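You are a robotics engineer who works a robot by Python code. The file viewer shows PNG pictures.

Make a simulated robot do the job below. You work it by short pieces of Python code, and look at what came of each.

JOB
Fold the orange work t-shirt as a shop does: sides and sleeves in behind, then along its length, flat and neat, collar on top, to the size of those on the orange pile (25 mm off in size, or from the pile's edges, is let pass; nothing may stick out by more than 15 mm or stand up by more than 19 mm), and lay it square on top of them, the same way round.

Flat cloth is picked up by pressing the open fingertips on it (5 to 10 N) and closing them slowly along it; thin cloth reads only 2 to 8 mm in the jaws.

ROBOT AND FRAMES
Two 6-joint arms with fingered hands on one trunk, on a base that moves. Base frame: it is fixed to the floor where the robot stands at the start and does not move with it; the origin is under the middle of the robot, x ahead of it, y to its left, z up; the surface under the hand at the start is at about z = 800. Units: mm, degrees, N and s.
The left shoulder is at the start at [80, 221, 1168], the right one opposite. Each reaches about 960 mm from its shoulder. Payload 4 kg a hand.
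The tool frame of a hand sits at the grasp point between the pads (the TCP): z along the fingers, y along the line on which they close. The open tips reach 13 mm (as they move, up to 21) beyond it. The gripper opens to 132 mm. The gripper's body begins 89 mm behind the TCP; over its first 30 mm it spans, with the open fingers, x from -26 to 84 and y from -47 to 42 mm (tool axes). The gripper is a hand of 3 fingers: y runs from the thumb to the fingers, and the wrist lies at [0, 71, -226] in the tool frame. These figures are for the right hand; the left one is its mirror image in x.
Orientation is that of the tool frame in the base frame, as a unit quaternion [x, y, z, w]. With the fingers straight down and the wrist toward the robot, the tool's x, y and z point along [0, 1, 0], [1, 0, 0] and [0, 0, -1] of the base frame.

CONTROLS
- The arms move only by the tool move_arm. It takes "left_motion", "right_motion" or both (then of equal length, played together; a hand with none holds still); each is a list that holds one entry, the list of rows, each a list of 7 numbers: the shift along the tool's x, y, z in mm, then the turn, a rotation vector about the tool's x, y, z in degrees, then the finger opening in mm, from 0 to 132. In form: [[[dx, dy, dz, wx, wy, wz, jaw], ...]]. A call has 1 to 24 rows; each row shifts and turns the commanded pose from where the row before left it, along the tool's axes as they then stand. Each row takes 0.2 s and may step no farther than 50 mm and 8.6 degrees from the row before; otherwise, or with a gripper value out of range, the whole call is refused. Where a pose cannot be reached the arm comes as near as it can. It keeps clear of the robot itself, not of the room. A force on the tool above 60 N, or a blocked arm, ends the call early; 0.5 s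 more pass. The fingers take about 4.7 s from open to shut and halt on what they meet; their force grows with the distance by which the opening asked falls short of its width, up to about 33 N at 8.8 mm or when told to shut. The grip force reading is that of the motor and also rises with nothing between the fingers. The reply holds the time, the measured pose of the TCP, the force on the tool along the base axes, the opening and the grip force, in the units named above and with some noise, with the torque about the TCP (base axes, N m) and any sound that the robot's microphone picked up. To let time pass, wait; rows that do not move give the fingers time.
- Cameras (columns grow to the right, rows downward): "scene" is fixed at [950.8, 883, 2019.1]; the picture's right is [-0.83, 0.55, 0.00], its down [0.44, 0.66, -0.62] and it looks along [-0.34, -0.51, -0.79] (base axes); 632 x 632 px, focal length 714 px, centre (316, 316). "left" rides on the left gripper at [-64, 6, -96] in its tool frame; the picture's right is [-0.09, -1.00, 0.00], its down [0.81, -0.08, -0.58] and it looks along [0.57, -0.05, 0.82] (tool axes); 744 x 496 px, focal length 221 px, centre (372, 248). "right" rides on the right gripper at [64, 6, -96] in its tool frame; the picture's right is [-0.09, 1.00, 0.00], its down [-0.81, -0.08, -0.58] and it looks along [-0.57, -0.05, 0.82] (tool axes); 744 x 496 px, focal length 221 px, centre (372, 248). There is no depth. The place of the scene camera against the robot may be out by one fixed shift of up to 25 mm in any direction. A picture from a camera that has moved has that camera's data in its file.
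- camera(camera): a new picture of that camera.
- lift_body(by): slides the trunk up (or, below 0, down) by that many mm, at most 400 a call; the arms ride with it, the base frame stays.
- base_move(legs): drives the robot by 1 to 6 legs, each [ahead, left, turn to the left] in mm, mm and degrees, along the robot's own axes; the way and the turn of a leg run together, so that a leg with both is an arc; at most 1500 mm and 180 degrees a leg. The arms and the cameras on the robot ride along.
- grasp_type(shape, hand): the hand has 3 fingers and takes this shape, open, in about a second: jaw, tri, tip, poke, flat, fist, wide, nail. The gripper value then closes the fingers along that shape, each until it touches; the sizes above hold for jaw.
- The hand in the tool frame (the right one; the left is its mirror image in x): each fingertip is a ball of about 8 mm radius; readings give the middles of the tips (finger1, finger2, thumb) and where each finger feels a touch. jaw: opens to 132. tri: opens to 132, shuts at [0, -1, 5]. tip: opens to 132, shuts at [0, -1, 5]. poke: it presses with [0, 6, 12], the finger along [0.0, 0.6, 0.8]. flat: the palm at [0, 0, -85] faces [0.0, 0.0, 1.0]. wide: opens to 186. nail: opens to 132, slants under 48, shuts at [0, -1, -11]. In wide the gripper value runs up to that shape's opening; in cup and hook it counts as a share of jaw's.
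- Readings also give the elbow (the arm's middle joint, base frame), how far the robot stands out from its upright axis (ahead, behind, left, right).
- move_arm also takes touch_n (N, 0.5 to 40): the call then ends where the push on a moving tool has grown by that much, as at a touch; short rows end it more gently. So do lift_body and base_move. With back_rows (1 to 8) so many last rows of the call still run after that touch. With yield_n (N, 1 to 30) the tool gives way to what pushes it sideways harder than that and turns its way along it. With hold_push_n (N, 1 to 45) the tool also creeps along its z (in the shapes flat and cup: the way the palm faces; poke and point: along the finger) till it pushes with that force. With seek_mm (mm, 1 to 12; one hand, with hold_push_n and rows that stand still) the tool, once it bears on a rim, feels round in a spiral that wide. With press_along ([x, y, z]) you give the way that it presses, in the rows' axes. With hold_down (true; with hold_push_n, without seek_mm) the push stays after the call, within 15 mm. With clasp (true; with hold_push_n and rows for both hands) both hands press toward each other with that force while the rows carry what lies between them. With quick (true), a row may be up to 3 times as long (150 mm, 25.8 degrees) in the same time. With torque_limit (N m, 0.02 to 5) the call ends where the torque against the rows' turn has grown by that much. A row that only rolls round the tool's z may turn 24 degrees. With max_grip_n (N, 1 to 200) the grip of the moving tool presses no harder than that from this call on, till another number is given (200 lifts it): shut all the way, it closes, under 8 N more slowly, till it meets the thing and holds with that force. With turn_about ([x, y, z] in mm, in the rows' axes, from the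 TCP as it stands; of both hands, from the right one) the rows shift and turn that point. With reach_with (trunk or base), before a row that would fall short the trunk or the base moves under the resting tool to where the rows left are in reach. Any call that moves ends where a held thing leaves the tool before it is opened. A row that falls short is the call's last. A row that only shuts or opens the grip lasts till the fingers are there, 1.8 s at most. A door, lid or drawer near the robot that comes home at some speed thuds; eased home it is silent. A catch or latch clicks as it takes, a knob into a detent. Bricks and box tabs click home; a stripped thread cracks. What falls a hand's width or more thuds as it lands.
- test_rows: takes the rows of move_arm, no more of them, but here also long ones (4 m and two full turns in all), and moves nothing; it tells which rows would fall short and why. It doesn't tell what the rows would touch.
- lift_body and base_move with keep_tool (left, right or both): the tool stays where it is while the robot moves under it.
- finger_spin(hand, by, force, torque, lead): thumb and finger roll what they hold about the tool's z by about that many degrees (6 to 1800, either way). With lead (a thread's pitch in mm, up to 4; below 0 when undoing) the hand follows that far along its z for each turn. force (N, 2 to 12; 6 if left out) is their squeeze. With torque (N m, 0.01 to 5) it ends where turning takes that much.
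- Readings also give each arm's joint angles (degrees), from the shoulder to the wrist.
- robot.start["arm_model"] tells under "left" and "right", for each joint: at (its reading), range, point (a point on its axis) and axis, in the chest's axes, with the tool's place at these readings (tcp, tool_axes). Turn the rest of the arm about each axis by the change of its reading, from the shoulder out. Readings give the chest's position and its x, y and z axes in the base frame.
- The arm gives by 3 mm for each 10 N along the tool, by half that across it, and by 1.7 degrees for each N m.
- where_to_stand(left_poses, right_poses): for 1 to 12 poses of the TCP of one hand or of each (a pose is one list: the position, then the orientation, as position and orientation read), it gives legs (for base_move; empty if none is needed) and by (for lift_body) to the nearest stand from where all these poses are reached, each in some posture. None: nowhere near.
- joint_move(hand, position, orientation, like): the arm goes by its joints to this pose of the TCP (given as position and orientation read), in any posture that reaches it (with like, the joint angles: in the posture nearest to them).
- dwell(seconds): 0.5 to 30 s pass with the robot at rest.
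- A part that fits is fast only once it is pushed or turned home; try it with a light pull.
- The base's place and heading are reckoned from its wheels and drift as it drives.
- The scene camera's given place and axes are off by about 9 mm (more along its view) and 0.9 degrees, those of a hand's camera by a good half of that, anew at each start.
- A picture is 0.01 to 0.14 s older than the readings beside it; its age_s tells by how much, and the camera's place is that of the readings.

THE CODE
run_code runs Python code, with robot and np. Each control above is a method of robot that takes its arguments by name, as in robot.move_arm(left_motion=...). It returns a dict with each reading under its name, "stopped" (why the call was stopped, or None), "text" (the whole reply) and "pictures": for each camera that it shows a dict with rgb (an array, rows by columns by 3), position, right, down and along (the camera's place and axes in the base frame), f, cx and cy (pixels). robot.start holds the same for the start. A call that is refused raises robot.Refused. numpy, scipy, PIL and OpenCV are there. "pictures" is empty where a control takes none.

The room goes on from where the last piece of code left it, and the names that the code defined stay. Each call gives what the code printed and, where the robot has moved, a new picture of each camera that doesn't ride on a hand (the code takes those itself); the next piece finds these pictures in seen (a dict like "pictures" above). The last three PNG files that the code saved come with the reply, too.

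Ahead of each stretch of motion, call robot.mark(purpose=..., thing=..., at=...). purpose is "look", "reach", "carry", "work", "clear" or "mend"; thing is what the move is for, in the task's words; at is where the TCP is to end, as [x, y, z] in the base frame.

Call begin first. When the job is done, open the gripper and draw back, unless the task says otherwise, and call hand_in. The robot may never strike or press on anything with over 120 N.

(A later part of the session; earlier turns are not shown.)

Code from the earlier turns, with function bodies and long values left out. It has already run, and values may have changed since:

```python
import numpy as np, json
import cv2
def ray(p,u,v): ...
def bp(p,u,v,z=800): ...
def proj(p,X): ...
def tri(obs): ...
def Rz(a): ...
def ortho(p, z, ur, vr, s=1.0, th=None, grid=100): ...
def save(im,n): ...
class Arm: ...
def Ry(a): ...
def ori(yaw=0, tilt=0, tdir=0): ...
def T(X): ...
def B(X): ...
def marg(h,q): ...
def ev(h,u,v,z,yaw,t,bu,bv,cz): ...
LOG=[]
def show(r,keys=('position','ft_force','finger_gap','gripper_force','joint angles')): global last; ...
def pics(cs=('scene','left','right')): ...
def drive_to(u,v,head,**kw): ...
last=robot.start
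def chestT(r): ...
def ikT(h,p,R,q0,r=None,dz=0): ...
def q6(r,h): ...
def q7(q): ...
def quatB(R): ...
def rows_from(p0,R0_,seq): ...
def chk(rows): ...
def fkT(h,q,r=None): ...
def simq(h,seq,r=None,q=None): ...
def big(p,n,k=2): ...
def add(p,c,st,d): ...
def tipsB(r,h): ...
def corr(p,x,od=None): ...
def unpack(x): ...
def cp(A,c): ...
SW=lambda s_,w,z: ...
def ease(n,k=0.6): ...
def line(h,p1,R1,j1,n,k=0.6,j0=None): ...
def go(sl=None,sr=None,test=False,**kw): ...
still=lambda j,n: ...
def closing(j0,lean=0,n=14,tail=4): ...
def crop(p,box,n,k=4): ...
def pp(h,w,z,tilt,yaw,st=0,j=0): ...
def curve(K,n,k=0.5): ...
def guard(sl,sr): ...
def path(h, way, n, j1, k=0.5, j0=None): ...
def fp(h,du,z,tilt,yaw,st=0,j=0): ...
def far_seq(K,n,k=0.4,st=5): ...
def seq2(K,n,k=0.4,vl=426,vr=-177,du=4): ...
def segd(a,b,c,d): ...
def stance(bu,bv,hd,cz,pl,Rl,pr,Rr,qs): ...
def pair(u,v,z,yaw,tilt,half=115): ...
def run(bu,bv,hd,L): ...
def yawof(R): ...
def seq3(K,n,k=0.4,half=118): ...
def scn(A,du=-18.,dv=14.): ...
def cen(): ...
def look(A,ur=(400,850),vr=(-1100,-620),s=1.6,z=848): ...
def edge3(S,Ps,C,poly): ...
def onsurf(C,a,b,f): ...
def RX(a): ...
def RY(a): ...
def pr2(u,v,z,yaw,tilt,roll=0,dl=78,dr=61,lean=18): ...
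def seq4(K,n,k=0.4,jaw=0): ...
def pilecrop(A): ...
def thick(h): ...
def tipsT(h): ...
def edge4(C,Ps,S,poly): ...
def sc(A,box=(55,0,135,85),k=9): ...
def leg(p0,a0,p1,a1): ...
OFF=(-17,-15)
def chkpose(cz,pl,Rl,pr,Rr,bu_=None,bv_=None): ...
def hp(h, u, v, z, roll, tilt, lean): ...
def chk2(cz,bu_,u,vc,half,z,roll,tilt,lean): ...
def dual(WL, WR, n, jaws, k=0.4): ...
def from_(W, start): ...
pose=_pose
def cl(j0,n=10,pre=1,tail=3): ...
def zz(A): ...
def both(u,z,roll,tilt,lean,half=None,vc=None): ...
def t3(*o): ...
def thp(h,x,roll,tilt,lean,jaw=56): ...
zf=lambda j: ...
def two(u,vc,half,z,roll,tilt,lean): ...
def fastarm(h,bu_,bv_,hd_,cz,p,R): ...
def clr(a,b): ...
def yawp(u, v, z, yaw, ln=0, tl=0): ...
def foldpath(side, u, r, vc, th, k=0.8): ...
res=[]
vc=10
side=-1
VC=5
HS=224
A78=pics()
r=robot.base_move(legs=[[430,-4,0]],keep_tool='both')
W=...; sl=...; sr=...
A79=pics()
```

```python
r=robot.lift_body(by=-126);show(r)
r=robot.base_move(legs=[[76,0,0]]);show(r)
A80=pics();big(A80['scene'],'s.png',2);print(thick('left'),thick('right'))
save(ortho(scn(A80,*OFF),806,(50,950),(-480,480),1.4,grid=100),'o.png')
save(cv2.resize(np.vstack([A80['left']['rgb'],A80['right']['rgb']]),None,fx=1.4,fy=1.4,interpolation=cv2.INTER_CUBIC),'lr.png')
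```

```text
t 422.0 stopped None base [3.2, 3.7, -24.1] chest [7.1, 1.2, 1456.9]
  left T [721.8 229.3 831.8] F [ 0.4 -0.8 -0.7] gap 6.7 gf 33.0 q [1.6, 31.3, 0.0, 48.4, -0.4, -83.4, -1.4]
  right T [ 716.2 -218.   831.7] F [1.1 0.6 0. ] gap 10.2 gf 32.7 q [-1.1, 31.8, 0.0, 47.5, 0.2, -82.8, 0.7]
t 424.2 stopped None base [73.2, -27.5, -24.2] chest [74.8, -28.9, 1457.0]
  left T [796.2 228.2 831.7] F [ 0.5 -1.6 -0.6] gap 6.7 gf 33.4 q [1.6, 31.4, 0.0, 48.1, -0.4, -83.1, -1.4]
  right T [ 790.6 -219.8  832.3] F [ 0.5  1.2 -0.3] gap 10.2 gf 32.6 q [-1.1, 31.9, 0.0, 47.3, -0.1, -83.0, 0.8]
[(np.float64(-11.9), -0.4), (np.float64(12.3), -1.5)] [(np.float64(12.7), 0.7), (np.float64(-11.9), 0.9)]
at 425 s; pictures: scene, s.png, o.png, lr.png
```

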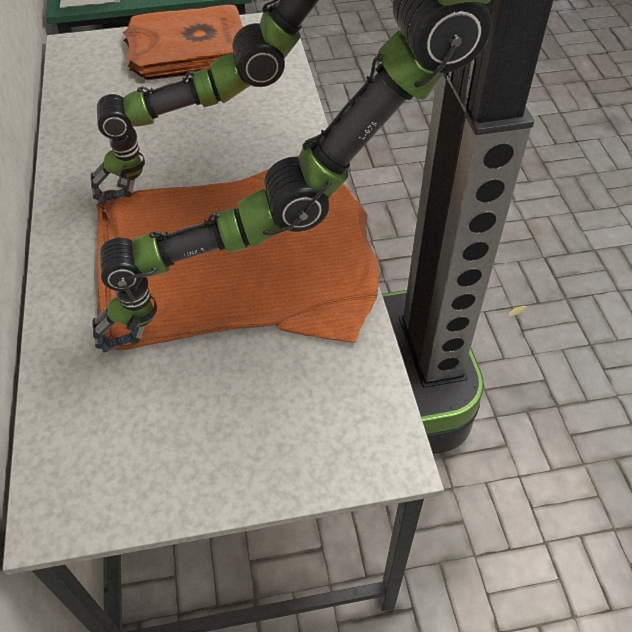

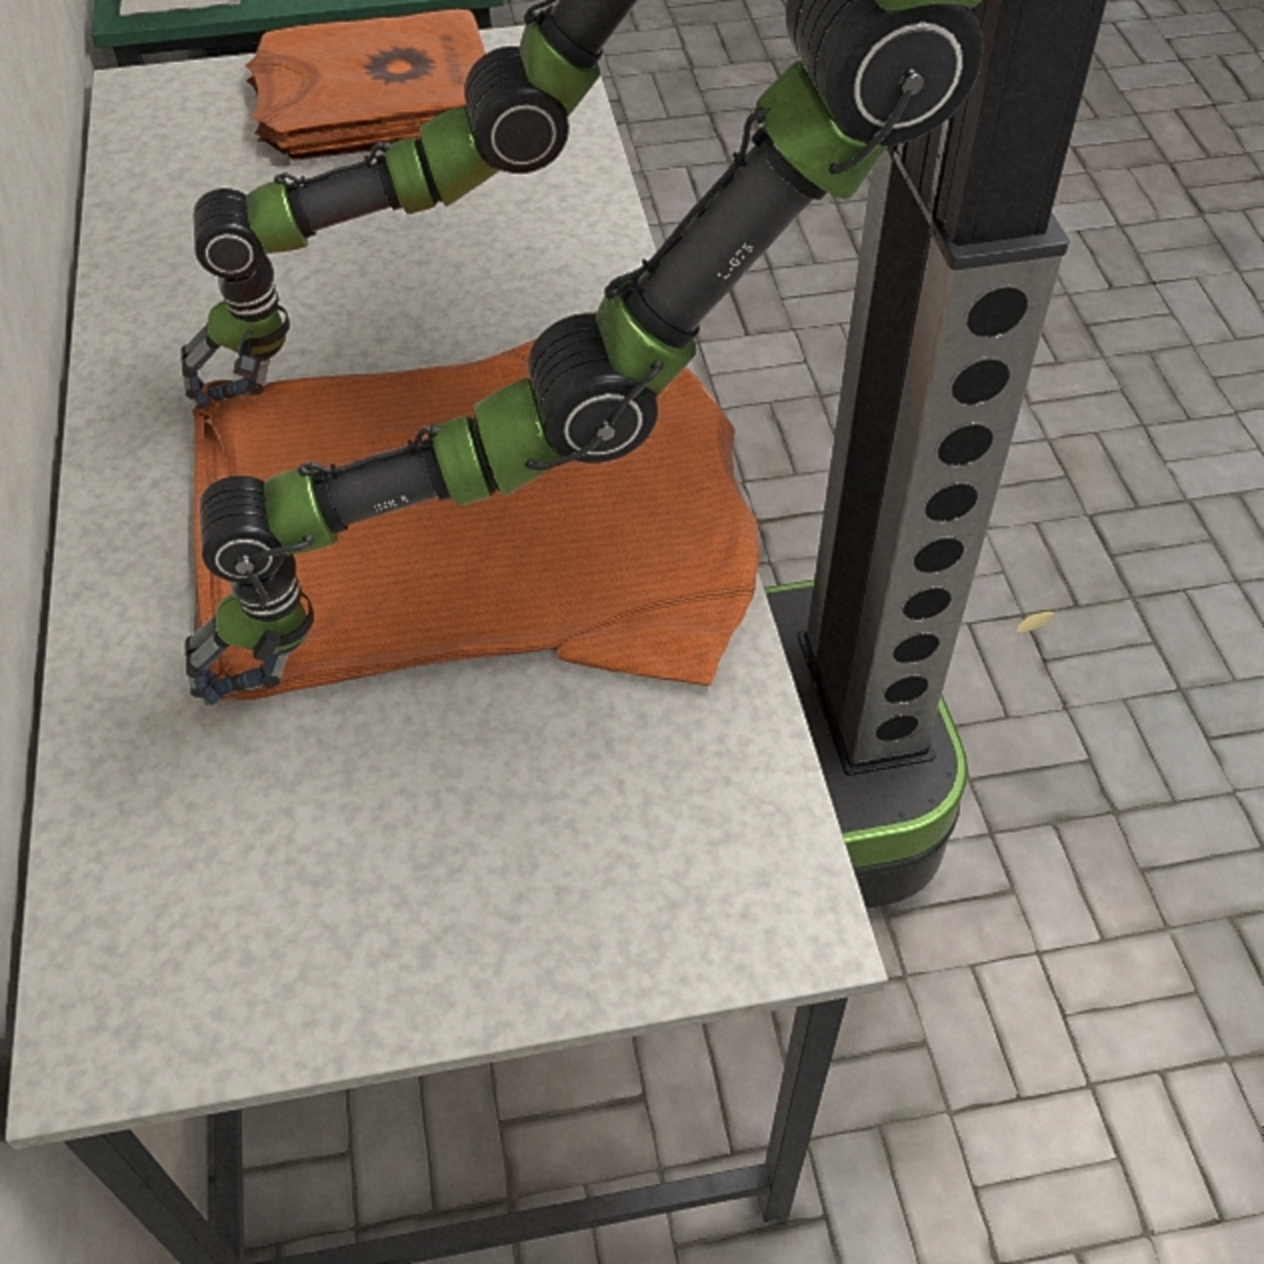

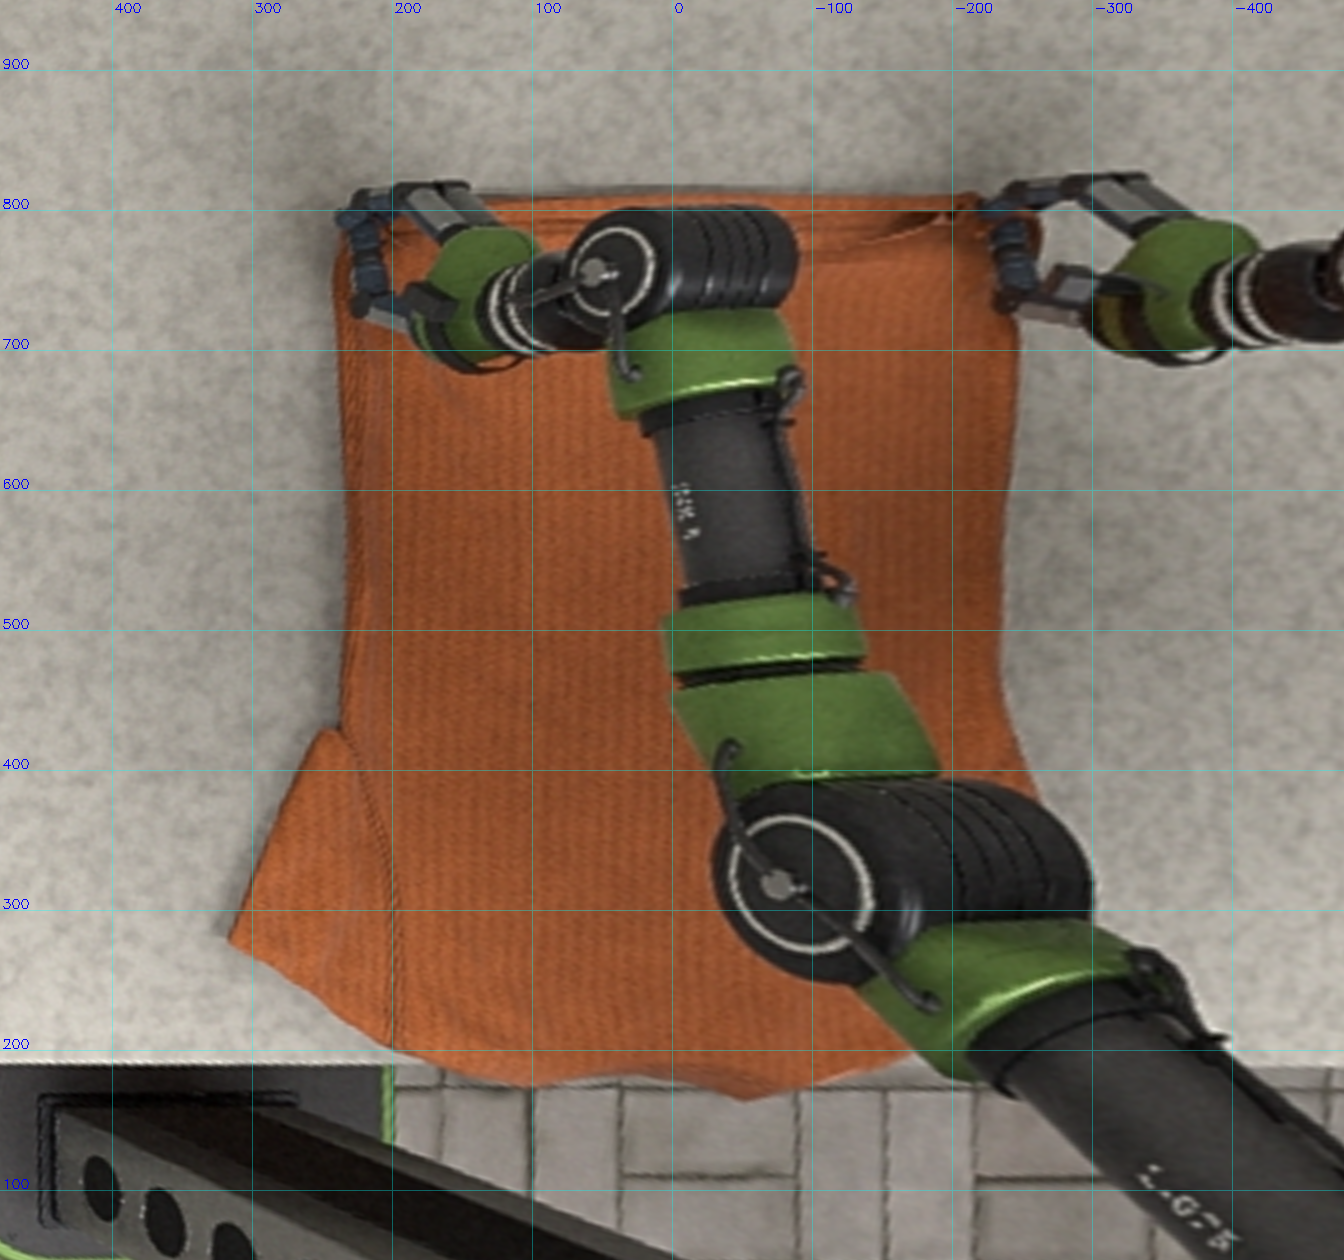

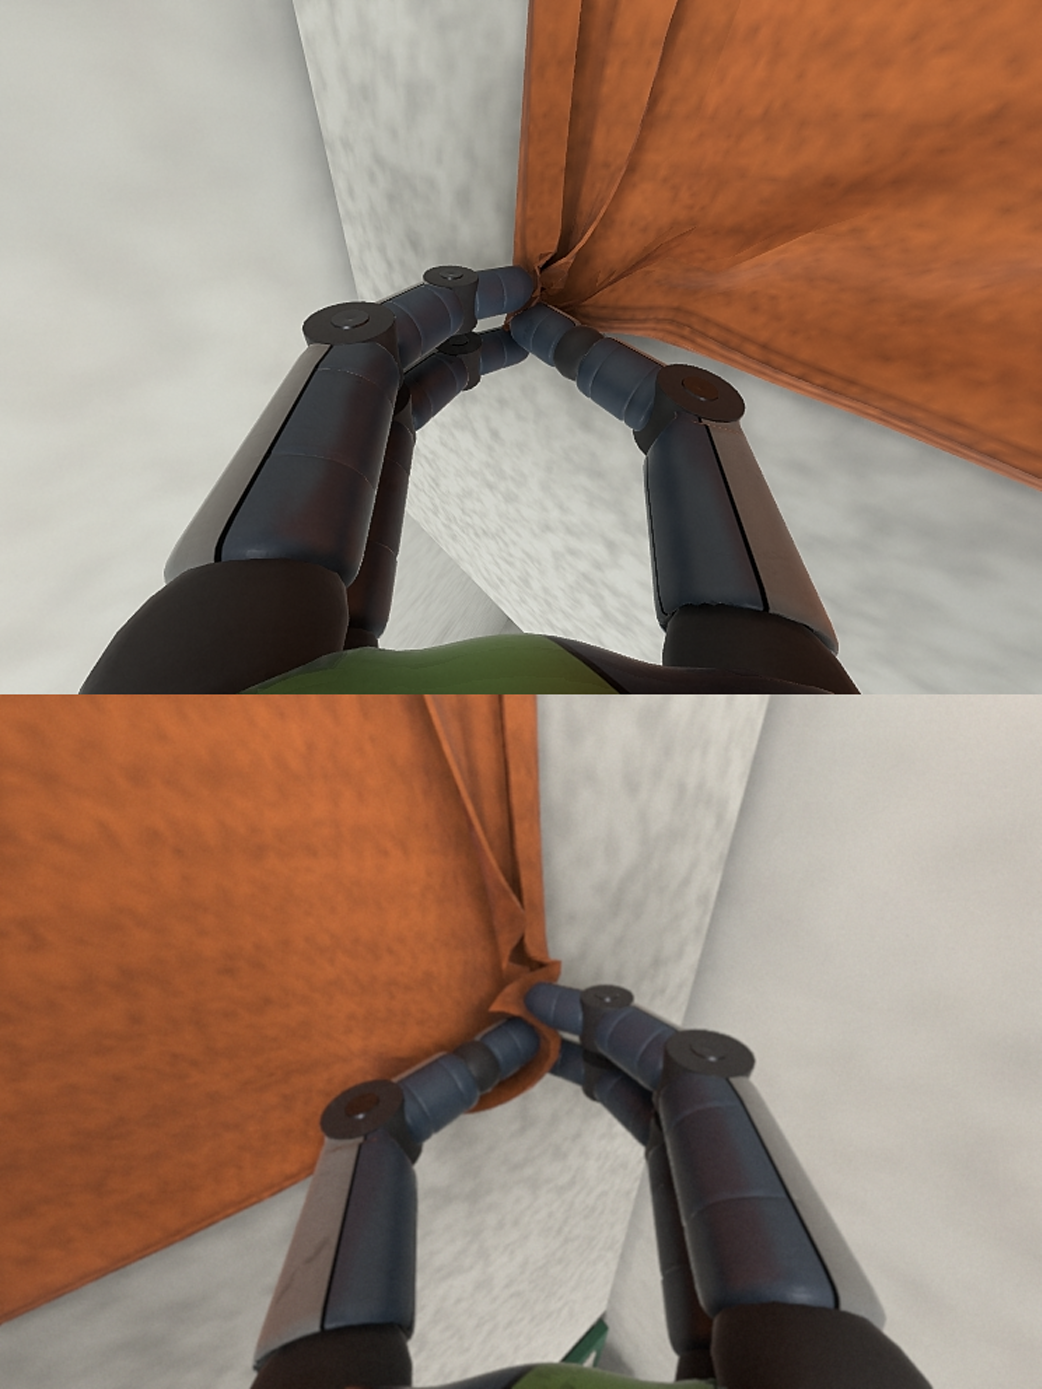

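```python
crop(A80['scene'],(80,150,400,370),'c.png',5)
S=scn(A80,*OFF)
im=cv2.resize(A80['scene']['rgb'],None,fx=12,fy=12,interpolation=cv2.INTER_CUBIC)
for h in('left','right'):
    for t in tipsT(h):
        q=proj(S,B(t))*12;cv2.circle(im,(int(q[0]),int(q[1])),4,(0,255,0),-1)
save(np.hstack([im[315*12:365*12,80*12:140*12],im[165*12:215*12,80*12:140*12]]),'t.png')
S0=scn(LOG[0][0],*OFF)
save(ortho(S0,806,(150,1000),(-450,500),1.3,grid=100),'o.png')
```

```text
at 425 s; pictures: c.png, t.png, o.png
```

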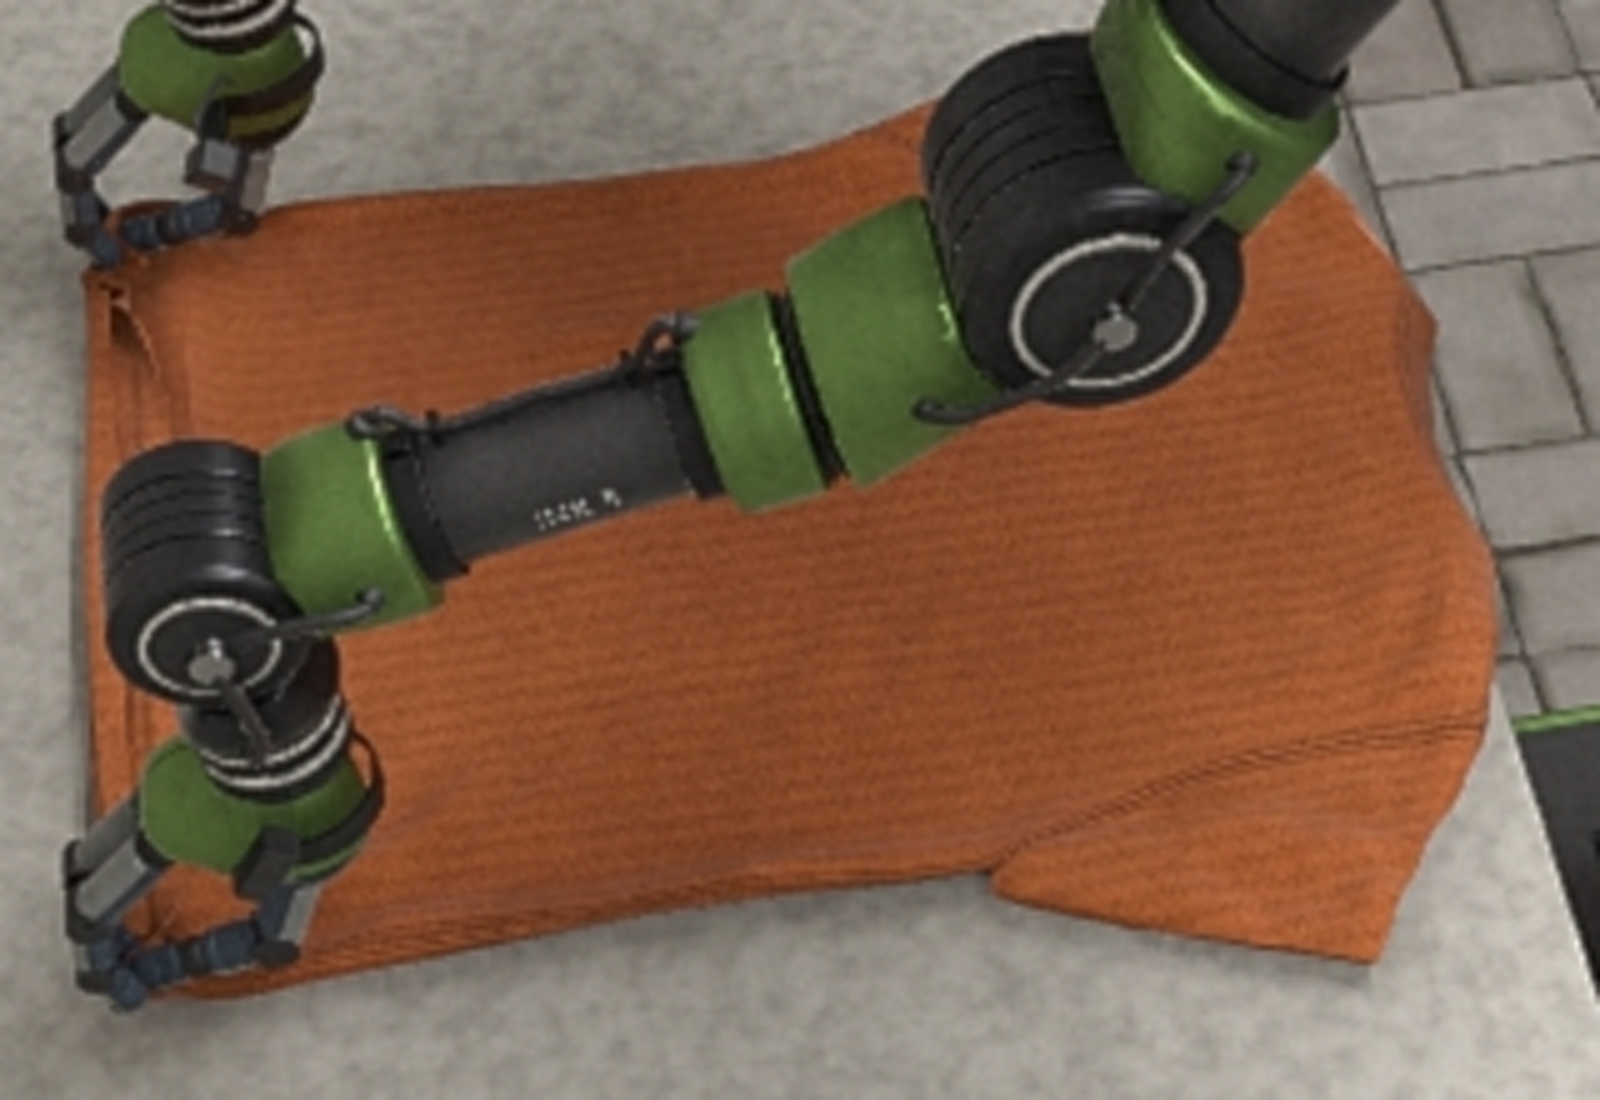

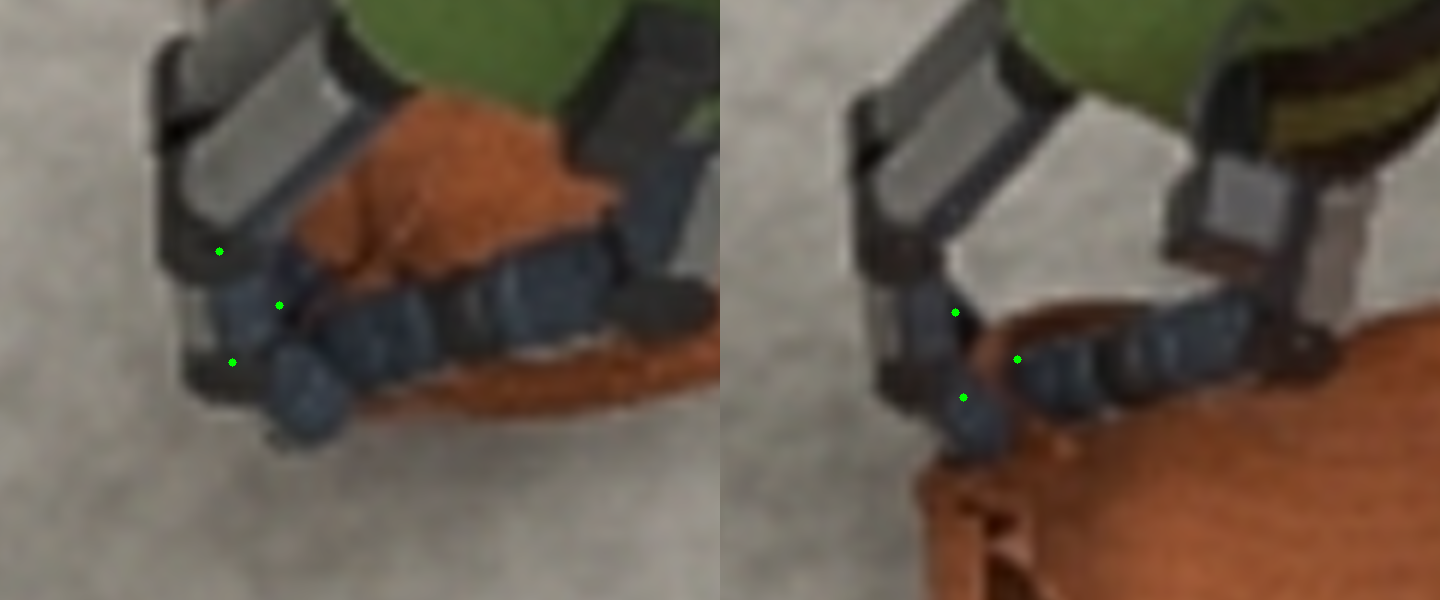

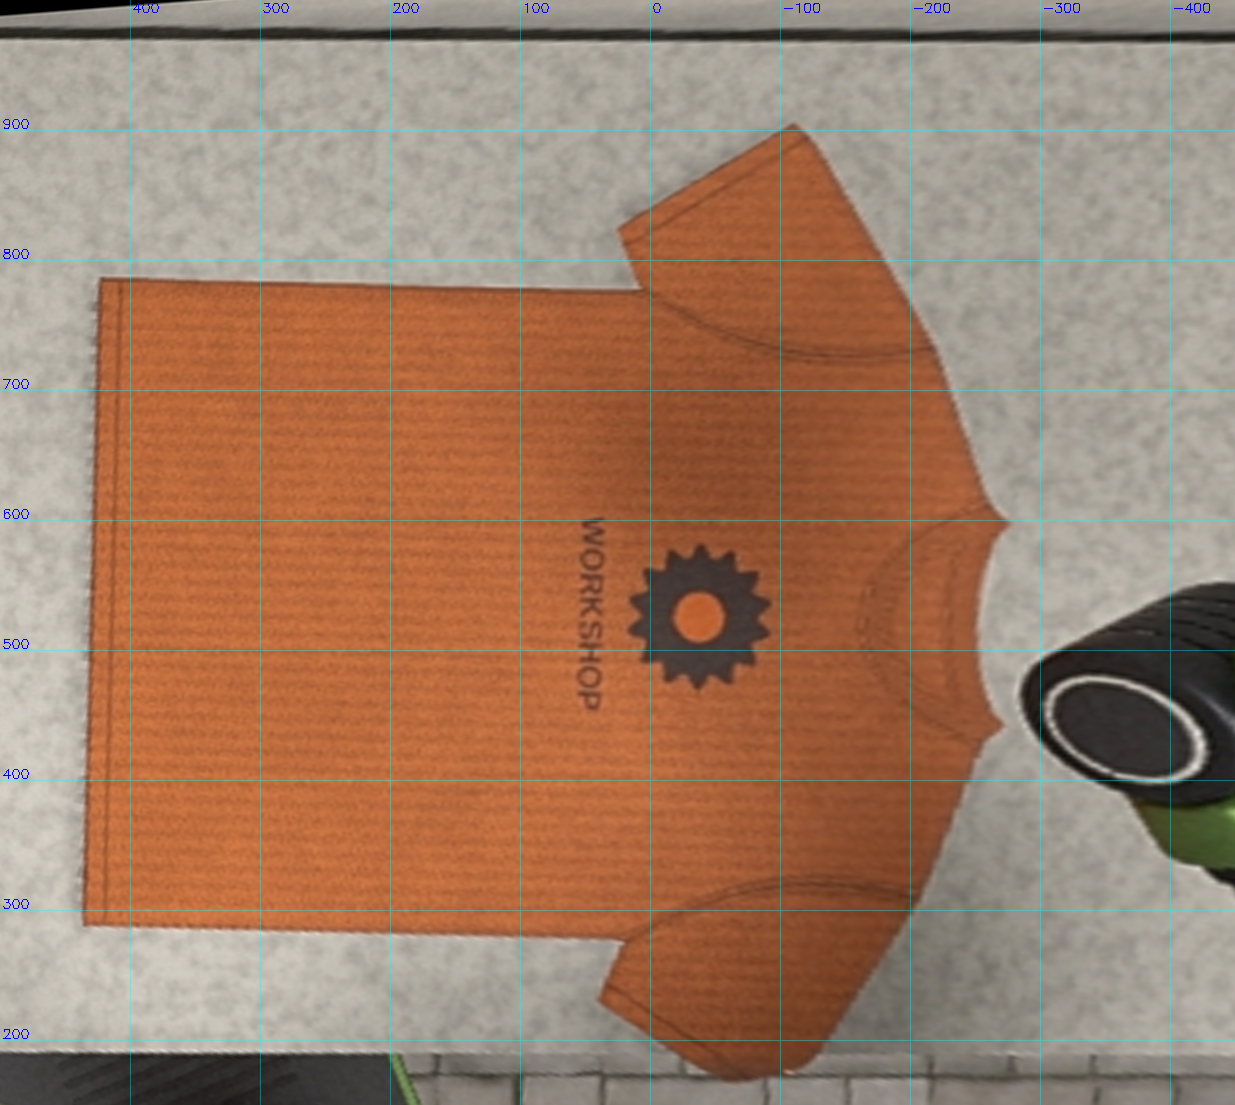

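```python
from scipy.optimize import least_squares
def scn3(A,x=None):
    x=REG if x is None else x
    S=dict(cp(A,'scene'));Q=Rz(np.radians(x[2]));c=B([500,0,0])
    S['position']=Q@(np.array(S['position'])-c)+c+B([x[0],x[1],0])
    for k in('right','down','along'): S[k]=Q@np.array(S[k])
    return S
tl=tipsT('left');tr=tipsT('right');print(tl,tr)
obs=[(tl[1],(80+305/12,315+402/12)),(tl[2],(80+345/12,315+345/12)),(tr[0],(80+(975-720)/12,165+428/12)),(tr[2],(80+(1045-720)/12,165+385/12))]
f=lambda x:np.concatenate([proj(scn3(A80,x),B(X))-q for X,q in obs])
o=least_squares(f,[-17,-15,0]);print(o.x,f(o.x).round(1));REG=o.x
# wall/table edge from the hand cameras as a check
for h,pts in(('left',[(295,0),(330,150),(355,280),(415,480),(515,628)]),('right',[(768,0),(730,155),(690,320),(645,510)])):
    C=cp(A80,h);print(h,[T(bp(C,x/1.4,y/1.4,803)).round(0)[:2] for x,y in pts])
S=scn3(A80);print([T(bp(S,x/2,y/2,803)).round(0)[:2] for x,y in[(93,72),(62,440),(10,1138),(585,22),(760,575),(886,980)]])
```

```text
[array([802.9, 216.2, 832.7]), array([800.9, 240.4, 832.3]), array([793.3, 228.2, 830.5])] [array([ 796.8, -207.1,  833.8]), array([ 798. , -231.7,  835. ]), array([ 786.7, -220. ,  830.6])]
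[ -9.8 -20.2  -1. ] [-0.3 -0.2  0.2 -0.2  0.8  0.1 -0.7  0.5]
left [array([974., 129.]), array([972., 192.]), array([979., 279.]), array([947., 520.]), array([784., 665.])]
right [array([ 973., -116.]), array([ 975., -182.]), array([ 980., -303.]), array([ 997., -651.])]
[array([  957., -1046.]), array([ 975., -210.]), array([987., 651.]), array([  174., -1024.]), array([199., 177.]), array([211., 669.])]
at 425 s; pictures: none, as the robot has not moved
```

```python
YW=-1.0
res=[];vc=-8
for hd_ in range(10,46,5):
  for bu_ in(80,110,140):
    for bv_ in range(-400,-50,30):
      for cz in(1420,1457):
        m=1e9;dd=1e9
        for th in(0,45,90,135,180):
            a=fastarm('left',bu_,bv_,hd_,cz,*yawp(*foldpath(-1,305,165,vc,th),90,ln=-20*th/180))
            u,v,z=foldpath(-1,791,73,vc,th);b=fastarm('right',bu_,bv_,hd_,cz,*hp('right',u,v,z+12,0,36-8*th/180,-25*th/180))
            m=min(m,a[0],b[0]);dd=min(dd,clr(a[1],b[1]))
        if m>=5: res.append((round(dd),round(m),hd_,bu_,bv_,cz))
res.sort(reverse=True);print(res[:25]);print([r for r in res if r[5]==1457 and r[2]<=25][:10])
```

```text
[(132, 5, 45, 140, -250, 1457), (122, 9, 40, 140, -220, 1457), (118, 6, 25, 140, -190, 1420), (117, 5, 35, 110, -220, 1420), (113, 5, 40, 140, -220, 1420), (112, 12, 35, 140, -190, 1457), (111, 10, 45, 140, -220, 1457), (111, 9, 30, 140, -190, 1420), (108, 11, 45, 110, -220, 1457), (108, 7, 40, 110, -220, 1420), (106, 5, 20, 140, -160, 1420), (102, 13, 40, 140, -190, 1457), (102, 12, 30, 140, -160, 1457), (102, 9, 35, 140, -190, 1420), (102, 6, 45, 140, -220, 1420), (100, 10, 40, 110, -190, 1457), (99, 13, 25, 140, -160, 1420), (98, 11, 35, 110, -190, 1420), (98, 7, 45, 110, -220, 1420), (94, 16, 35, 140, -160, 1457), (94, 10, 35, 110, -160, 1457), (94, 10, 25, 140, -130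, 1457), (94, 8, 45, 80, -220, 1420), (93, 10, 40, 140, -190, 1420), (93, 8, 45, 80, -190, 1457)]
[(94, 10, 25, 140, -130, 1457), (89, 9, 20, 140, -100, 1457), (88, 7, 25, 110, -100, 1457), (88, 7, 15, 140, -70, 1457), (84, 17, 25, 140, -100, 1457), (84, 15, 20, 140, -70, 1457), (82, 17, 25, 140, -70, 1457), (81, 13, 25, 110, -70, 1457)]
at 425 s; pictures: none, as the robot has not moved
```

```python
def clr2(a,b):
    d=[(segd(a[i],a[i+1],b[j],b[j+1]),i,j) for i in range(3) for j in range(3)];return min(d)
res=[]
for hd_ in range(15,56,10):
  for bu_ in(100,140):
    for bv_ in range(-480,-130,40):
      for cz in(1420,1457):
       for ro,tl in((0,36),(45,30),(80,15)):
        m=1e9;dd=(1e9,)
        for th in(0,45,90,135,180):
            a=fastarm('left',bu_,bv_,hd_,cz,*yawp(*foldpath(-1,305,165,vc,th),112,ln=-15*th/180,tl=12*np.sin(np.radians(th))))
            u,v,z=foldpath(-1,791,73,vc,th);b=fastarm('right',bu_,bv_,hd_,cz,*hp('right',u,v,z+12,ro,tl,-15*th/180))
            m=min(m,a[0],b[0])
            if m<5: break
            dd=min(dd,clr2(a[1],b[1])+(th,))
        if m>=5: res.append((round(dd[0]),dd[1:],round(m),hd_,bu_,bv_,cz,ro))
res.sort(reverse=True)
for ro in(0,45,80): print(*[r for r in res if r[-1]==ro][:7],sep='\n');print()
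```

```text
(231, (2, 0, 0), 6, 55, 140, -400, 1457, 0)
(207, (2, 0, 0), 5, 55, 100, -400, 1420, 0)
(204, (2, 0, 0), 7, 35, 140, -320, 1420, 0)
(203, (2, 0, 0), 9, 55, 140, -360, 1457, 0)
(198, (2, 0, 0), 13, 45, 140, -320, 1457, 0)
(193, (2, 0, 0), 6, 55, 140, -360, 1420, 0)
(192, (1, 0, 0), 7, 55, 100, -360, 1457, 0)

(234, (2, 0, 0), 6, 55, 140, -400, 1457, 45)
(228, (2, 0, 0), 8, 45, 140, -360, 1457, 45)
(222, (2, 0, 0), 10, 55, 100, -400, 1457, 45)
(219, (2, 0, 0), 11, 35, 140, -320, 1457, 45)
(218, (1, 0, 0), 8, 45, 100, -360, 1457, 45)
(211, (2, 0, 0), 6, 55, 100, -400, 1420, 45)
(208, (2, 0, 0), 7, 35, 140, -320, 1420, 45)

(241, (2, 0, 0), 6, 55, 140, -400, 1457, 80)
(236, (2, 0, 0), 8, 45, 140, -360, 1457, 80)
(233, (2, 0, 0), 10, 55, 100, -400, 1457, 80)
(230, (1, 0, 0), 9, 45, 100, -360, 1457, 80)
(229, (2, 0, 0), 11, 35, 140, -320, 1457, 80)
(221, (2, 0, 0), 6, 55, 100, -400, 1420, 80)
(219, (1, 0, 0), 10, 25, 140, -280, 1457, 80)
at 425 s; pictures: none, as the robot has not moved
```

```python
pr_,Rr_=pose(last,'right')
for f_ in(0,.33,.66,1):
    b_=np.array([78,4])*(1-f_)+np.array([130,-310])*f_;h_=-1.2+36.2*f_
    print(round(fastarm('right',*b_,h_,1457,pr_,Rr_)[0]),end=' ')
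p0,R0_=pose(last,'left')
WL=[(p0+[4,2,25],R0_),hp('left',740,205,915,15,30,0),hp('left',580,120,960,48,14,0),yawp(425,20,960,76)]
robot.mark(purpose='reach',thing='right sleeve of the orange work t-shirt',at=B([305,-305,820]).tolist())
sl,_=dual(WL,None,18,[24,32,45,55,55],k=0.3)
sl=[(p0,R0_,j) for j in(8,16,22,24)]+sl
if guard(sl,None): go(sl,None)
A81=pics();big(A81['scene'],'s.png',2)
save(ortho(scn3(A81),806,(50,950),(-480,480),1.4,grid=100),'o.png')
save(cv2.resize(np.vstack([A81['left']['rgb'],A81['right']['rgb']]),None,fx=1.4,fy=1.4,interpolation=cv2.INTER_CUBIC),'lr.png')
```

```text
10 32 36 35 left hand would fall short: row 11, 12, 13, 14, 15 (row 11: joint 5 at its end (1 is at the shoulder); short by 16.0 mm and 3.0 degrees; another posture of the arm reaches the last pose; with reach_with the robot looks for a place from which the rows are in reach)
left fingertips at the last pose, as now bent (base frame): [[413.0, -150.0, 957.0], [392.0, -137.0, 958.0], [398.0, -150.0, 961.0]]
at 425 s; pictures: scene, s.png, o.png, lr.png
```

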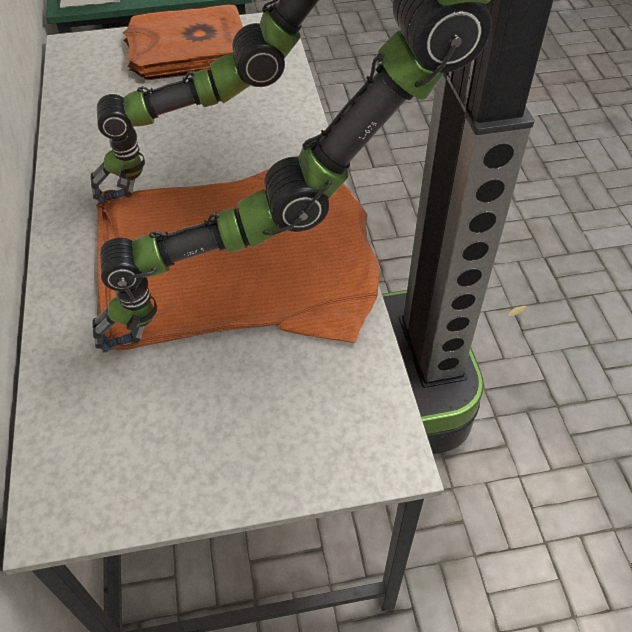

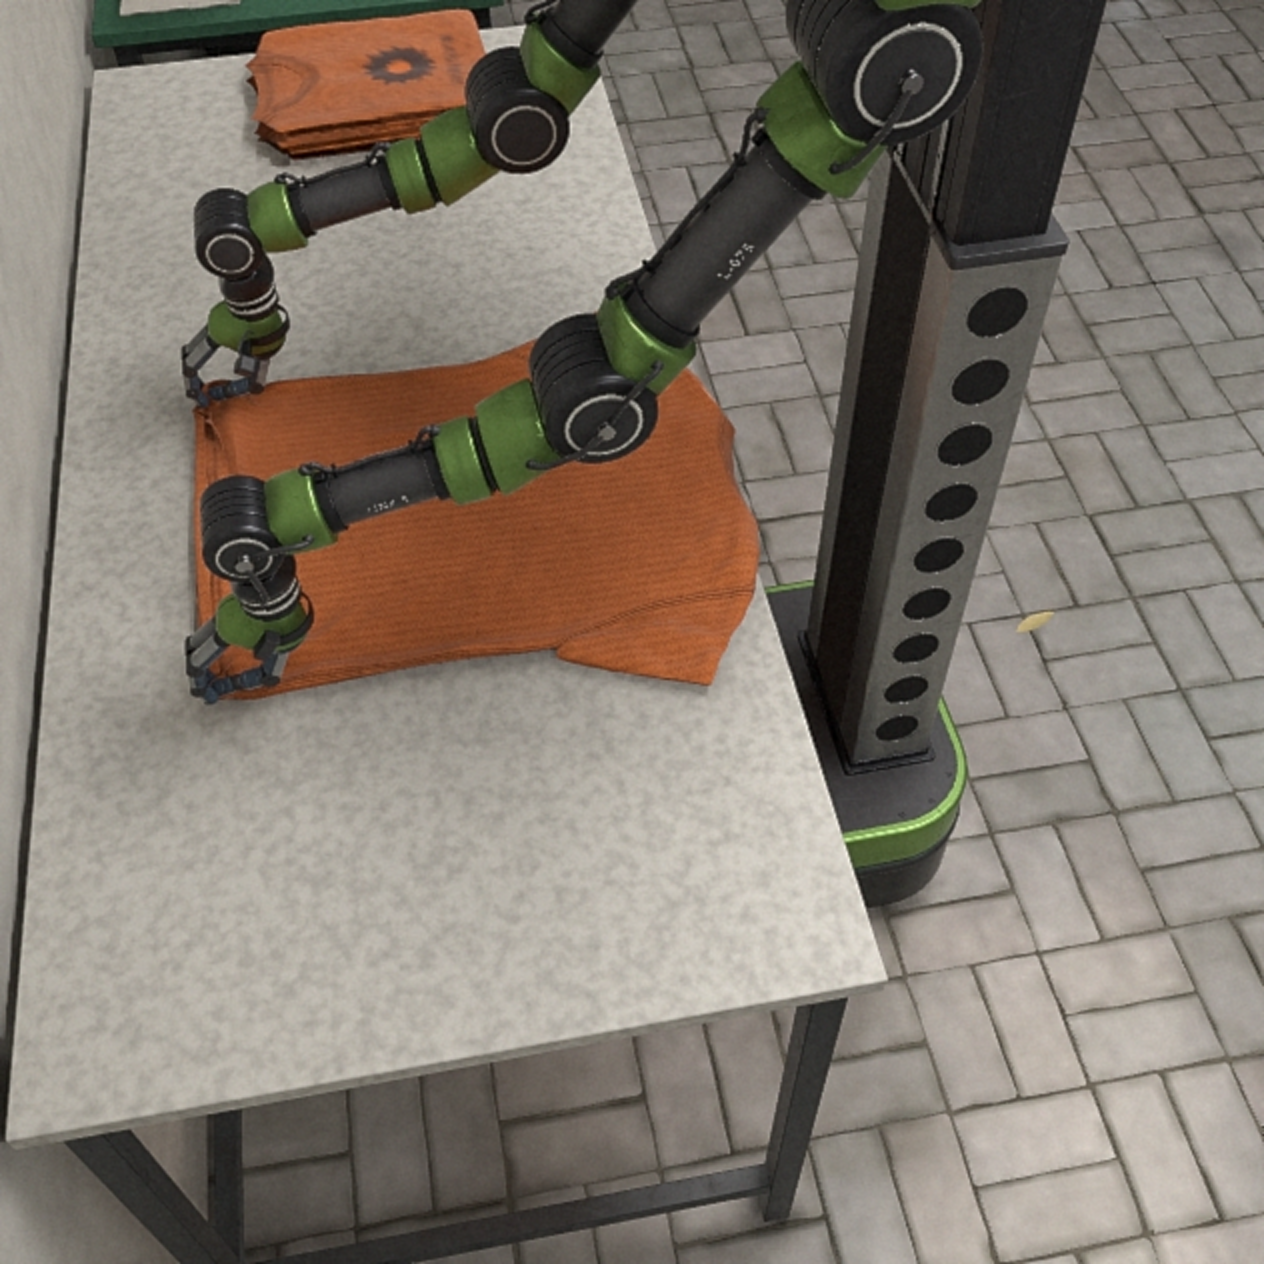

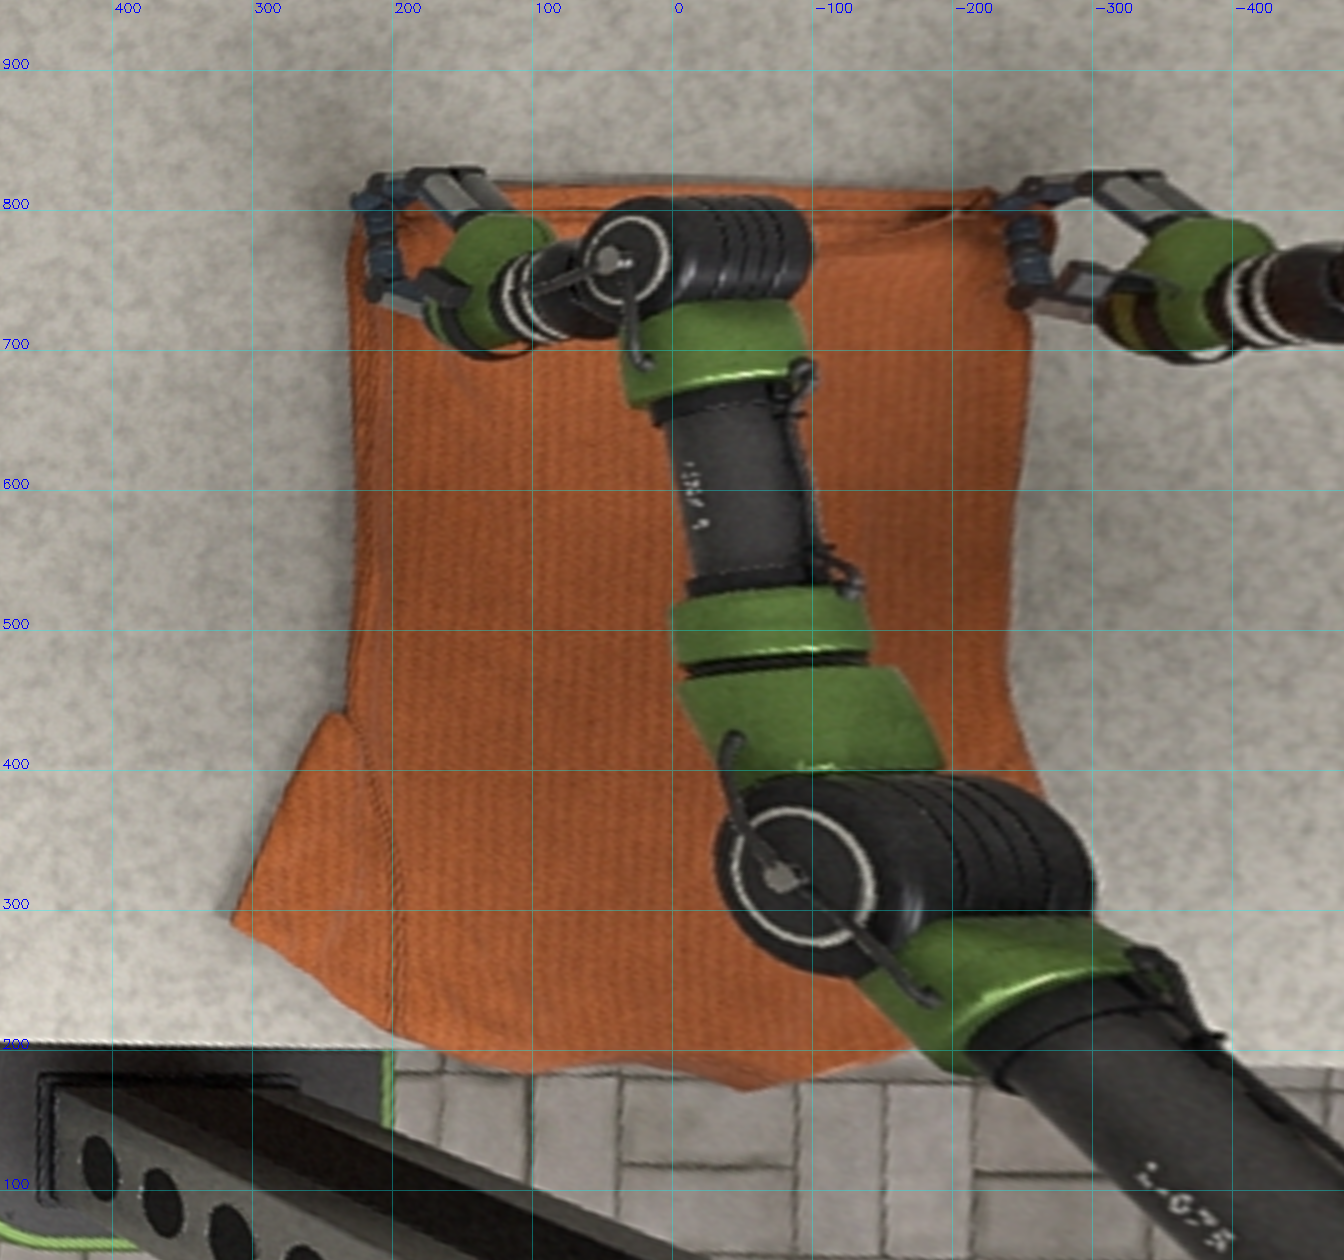

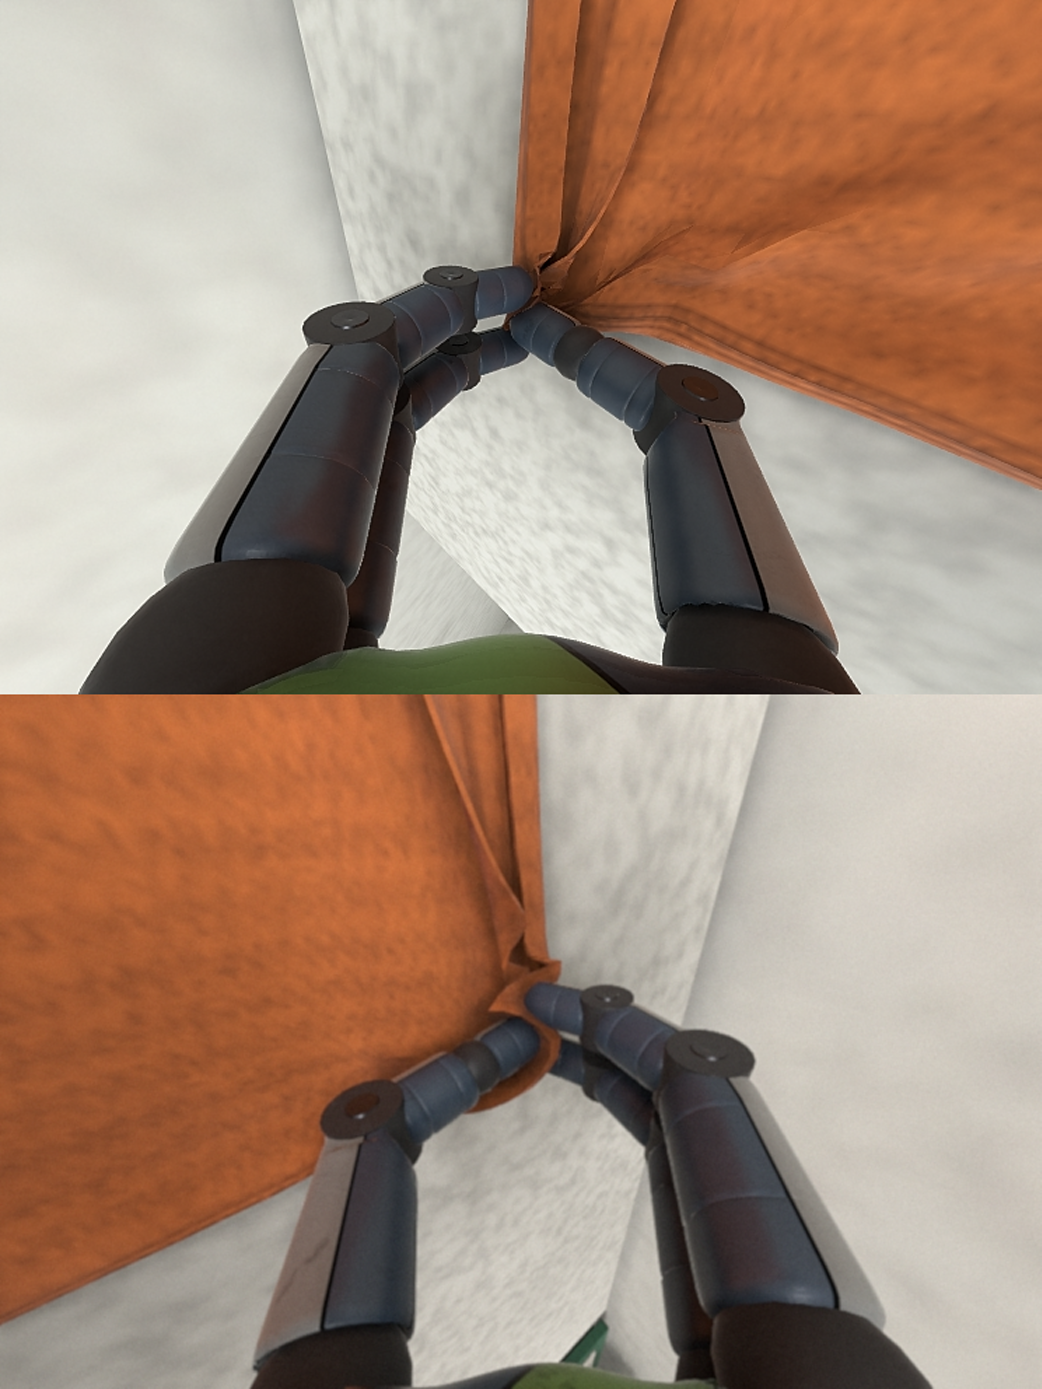

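```python
WL=[(p0+[4,2,25],R0_),hp('left',745,205,900,26,35,0),hp('left',585,120,930,62,24,0),hp('left',430,25,945,78,8,0)]
sl,_=dual(WL,None,18,[24,32,45,55,55],k=0.3)
sl=[(p0,R0_,j) for j in(8,16,22,24)]+sl
if guard(sl,None):
    go(sl,None)
    A81=pics()
    save(ortho(scn3(A81),806,(50,950),(-480,480),1.4,grid=100),'o.png')
    save(cv2.resize(np.vstack([A81['left']['rgb'],A81['right']['rgb']]),None,fx=1.4,fy=1.4,interpolation=cv2.INTER_CUBIC),'lr.png')
```

```text
t 430.4 stopped None base [73.2, -27.5, -24.2] chest [74.6, -29.1, 1456.9]
  left T [430.2  25.2 944.7] F [ 0.2  0.3 -1.4] gap 53.1 gf 0.0 q [-25.9, -13.5, 0.0, 124.6, 35.2, -92.7, 108.4]
  right T [ 791.1 -219.9  831.6] F [ 0.5 -0.4 -0.8] gap 10.1 gf 32.7 q [-1.1, 32.1, 0.0, 46.8, -0.1, -82.8, 0.8]
at 430 s; pictures: scene, o.png, lr.png
```

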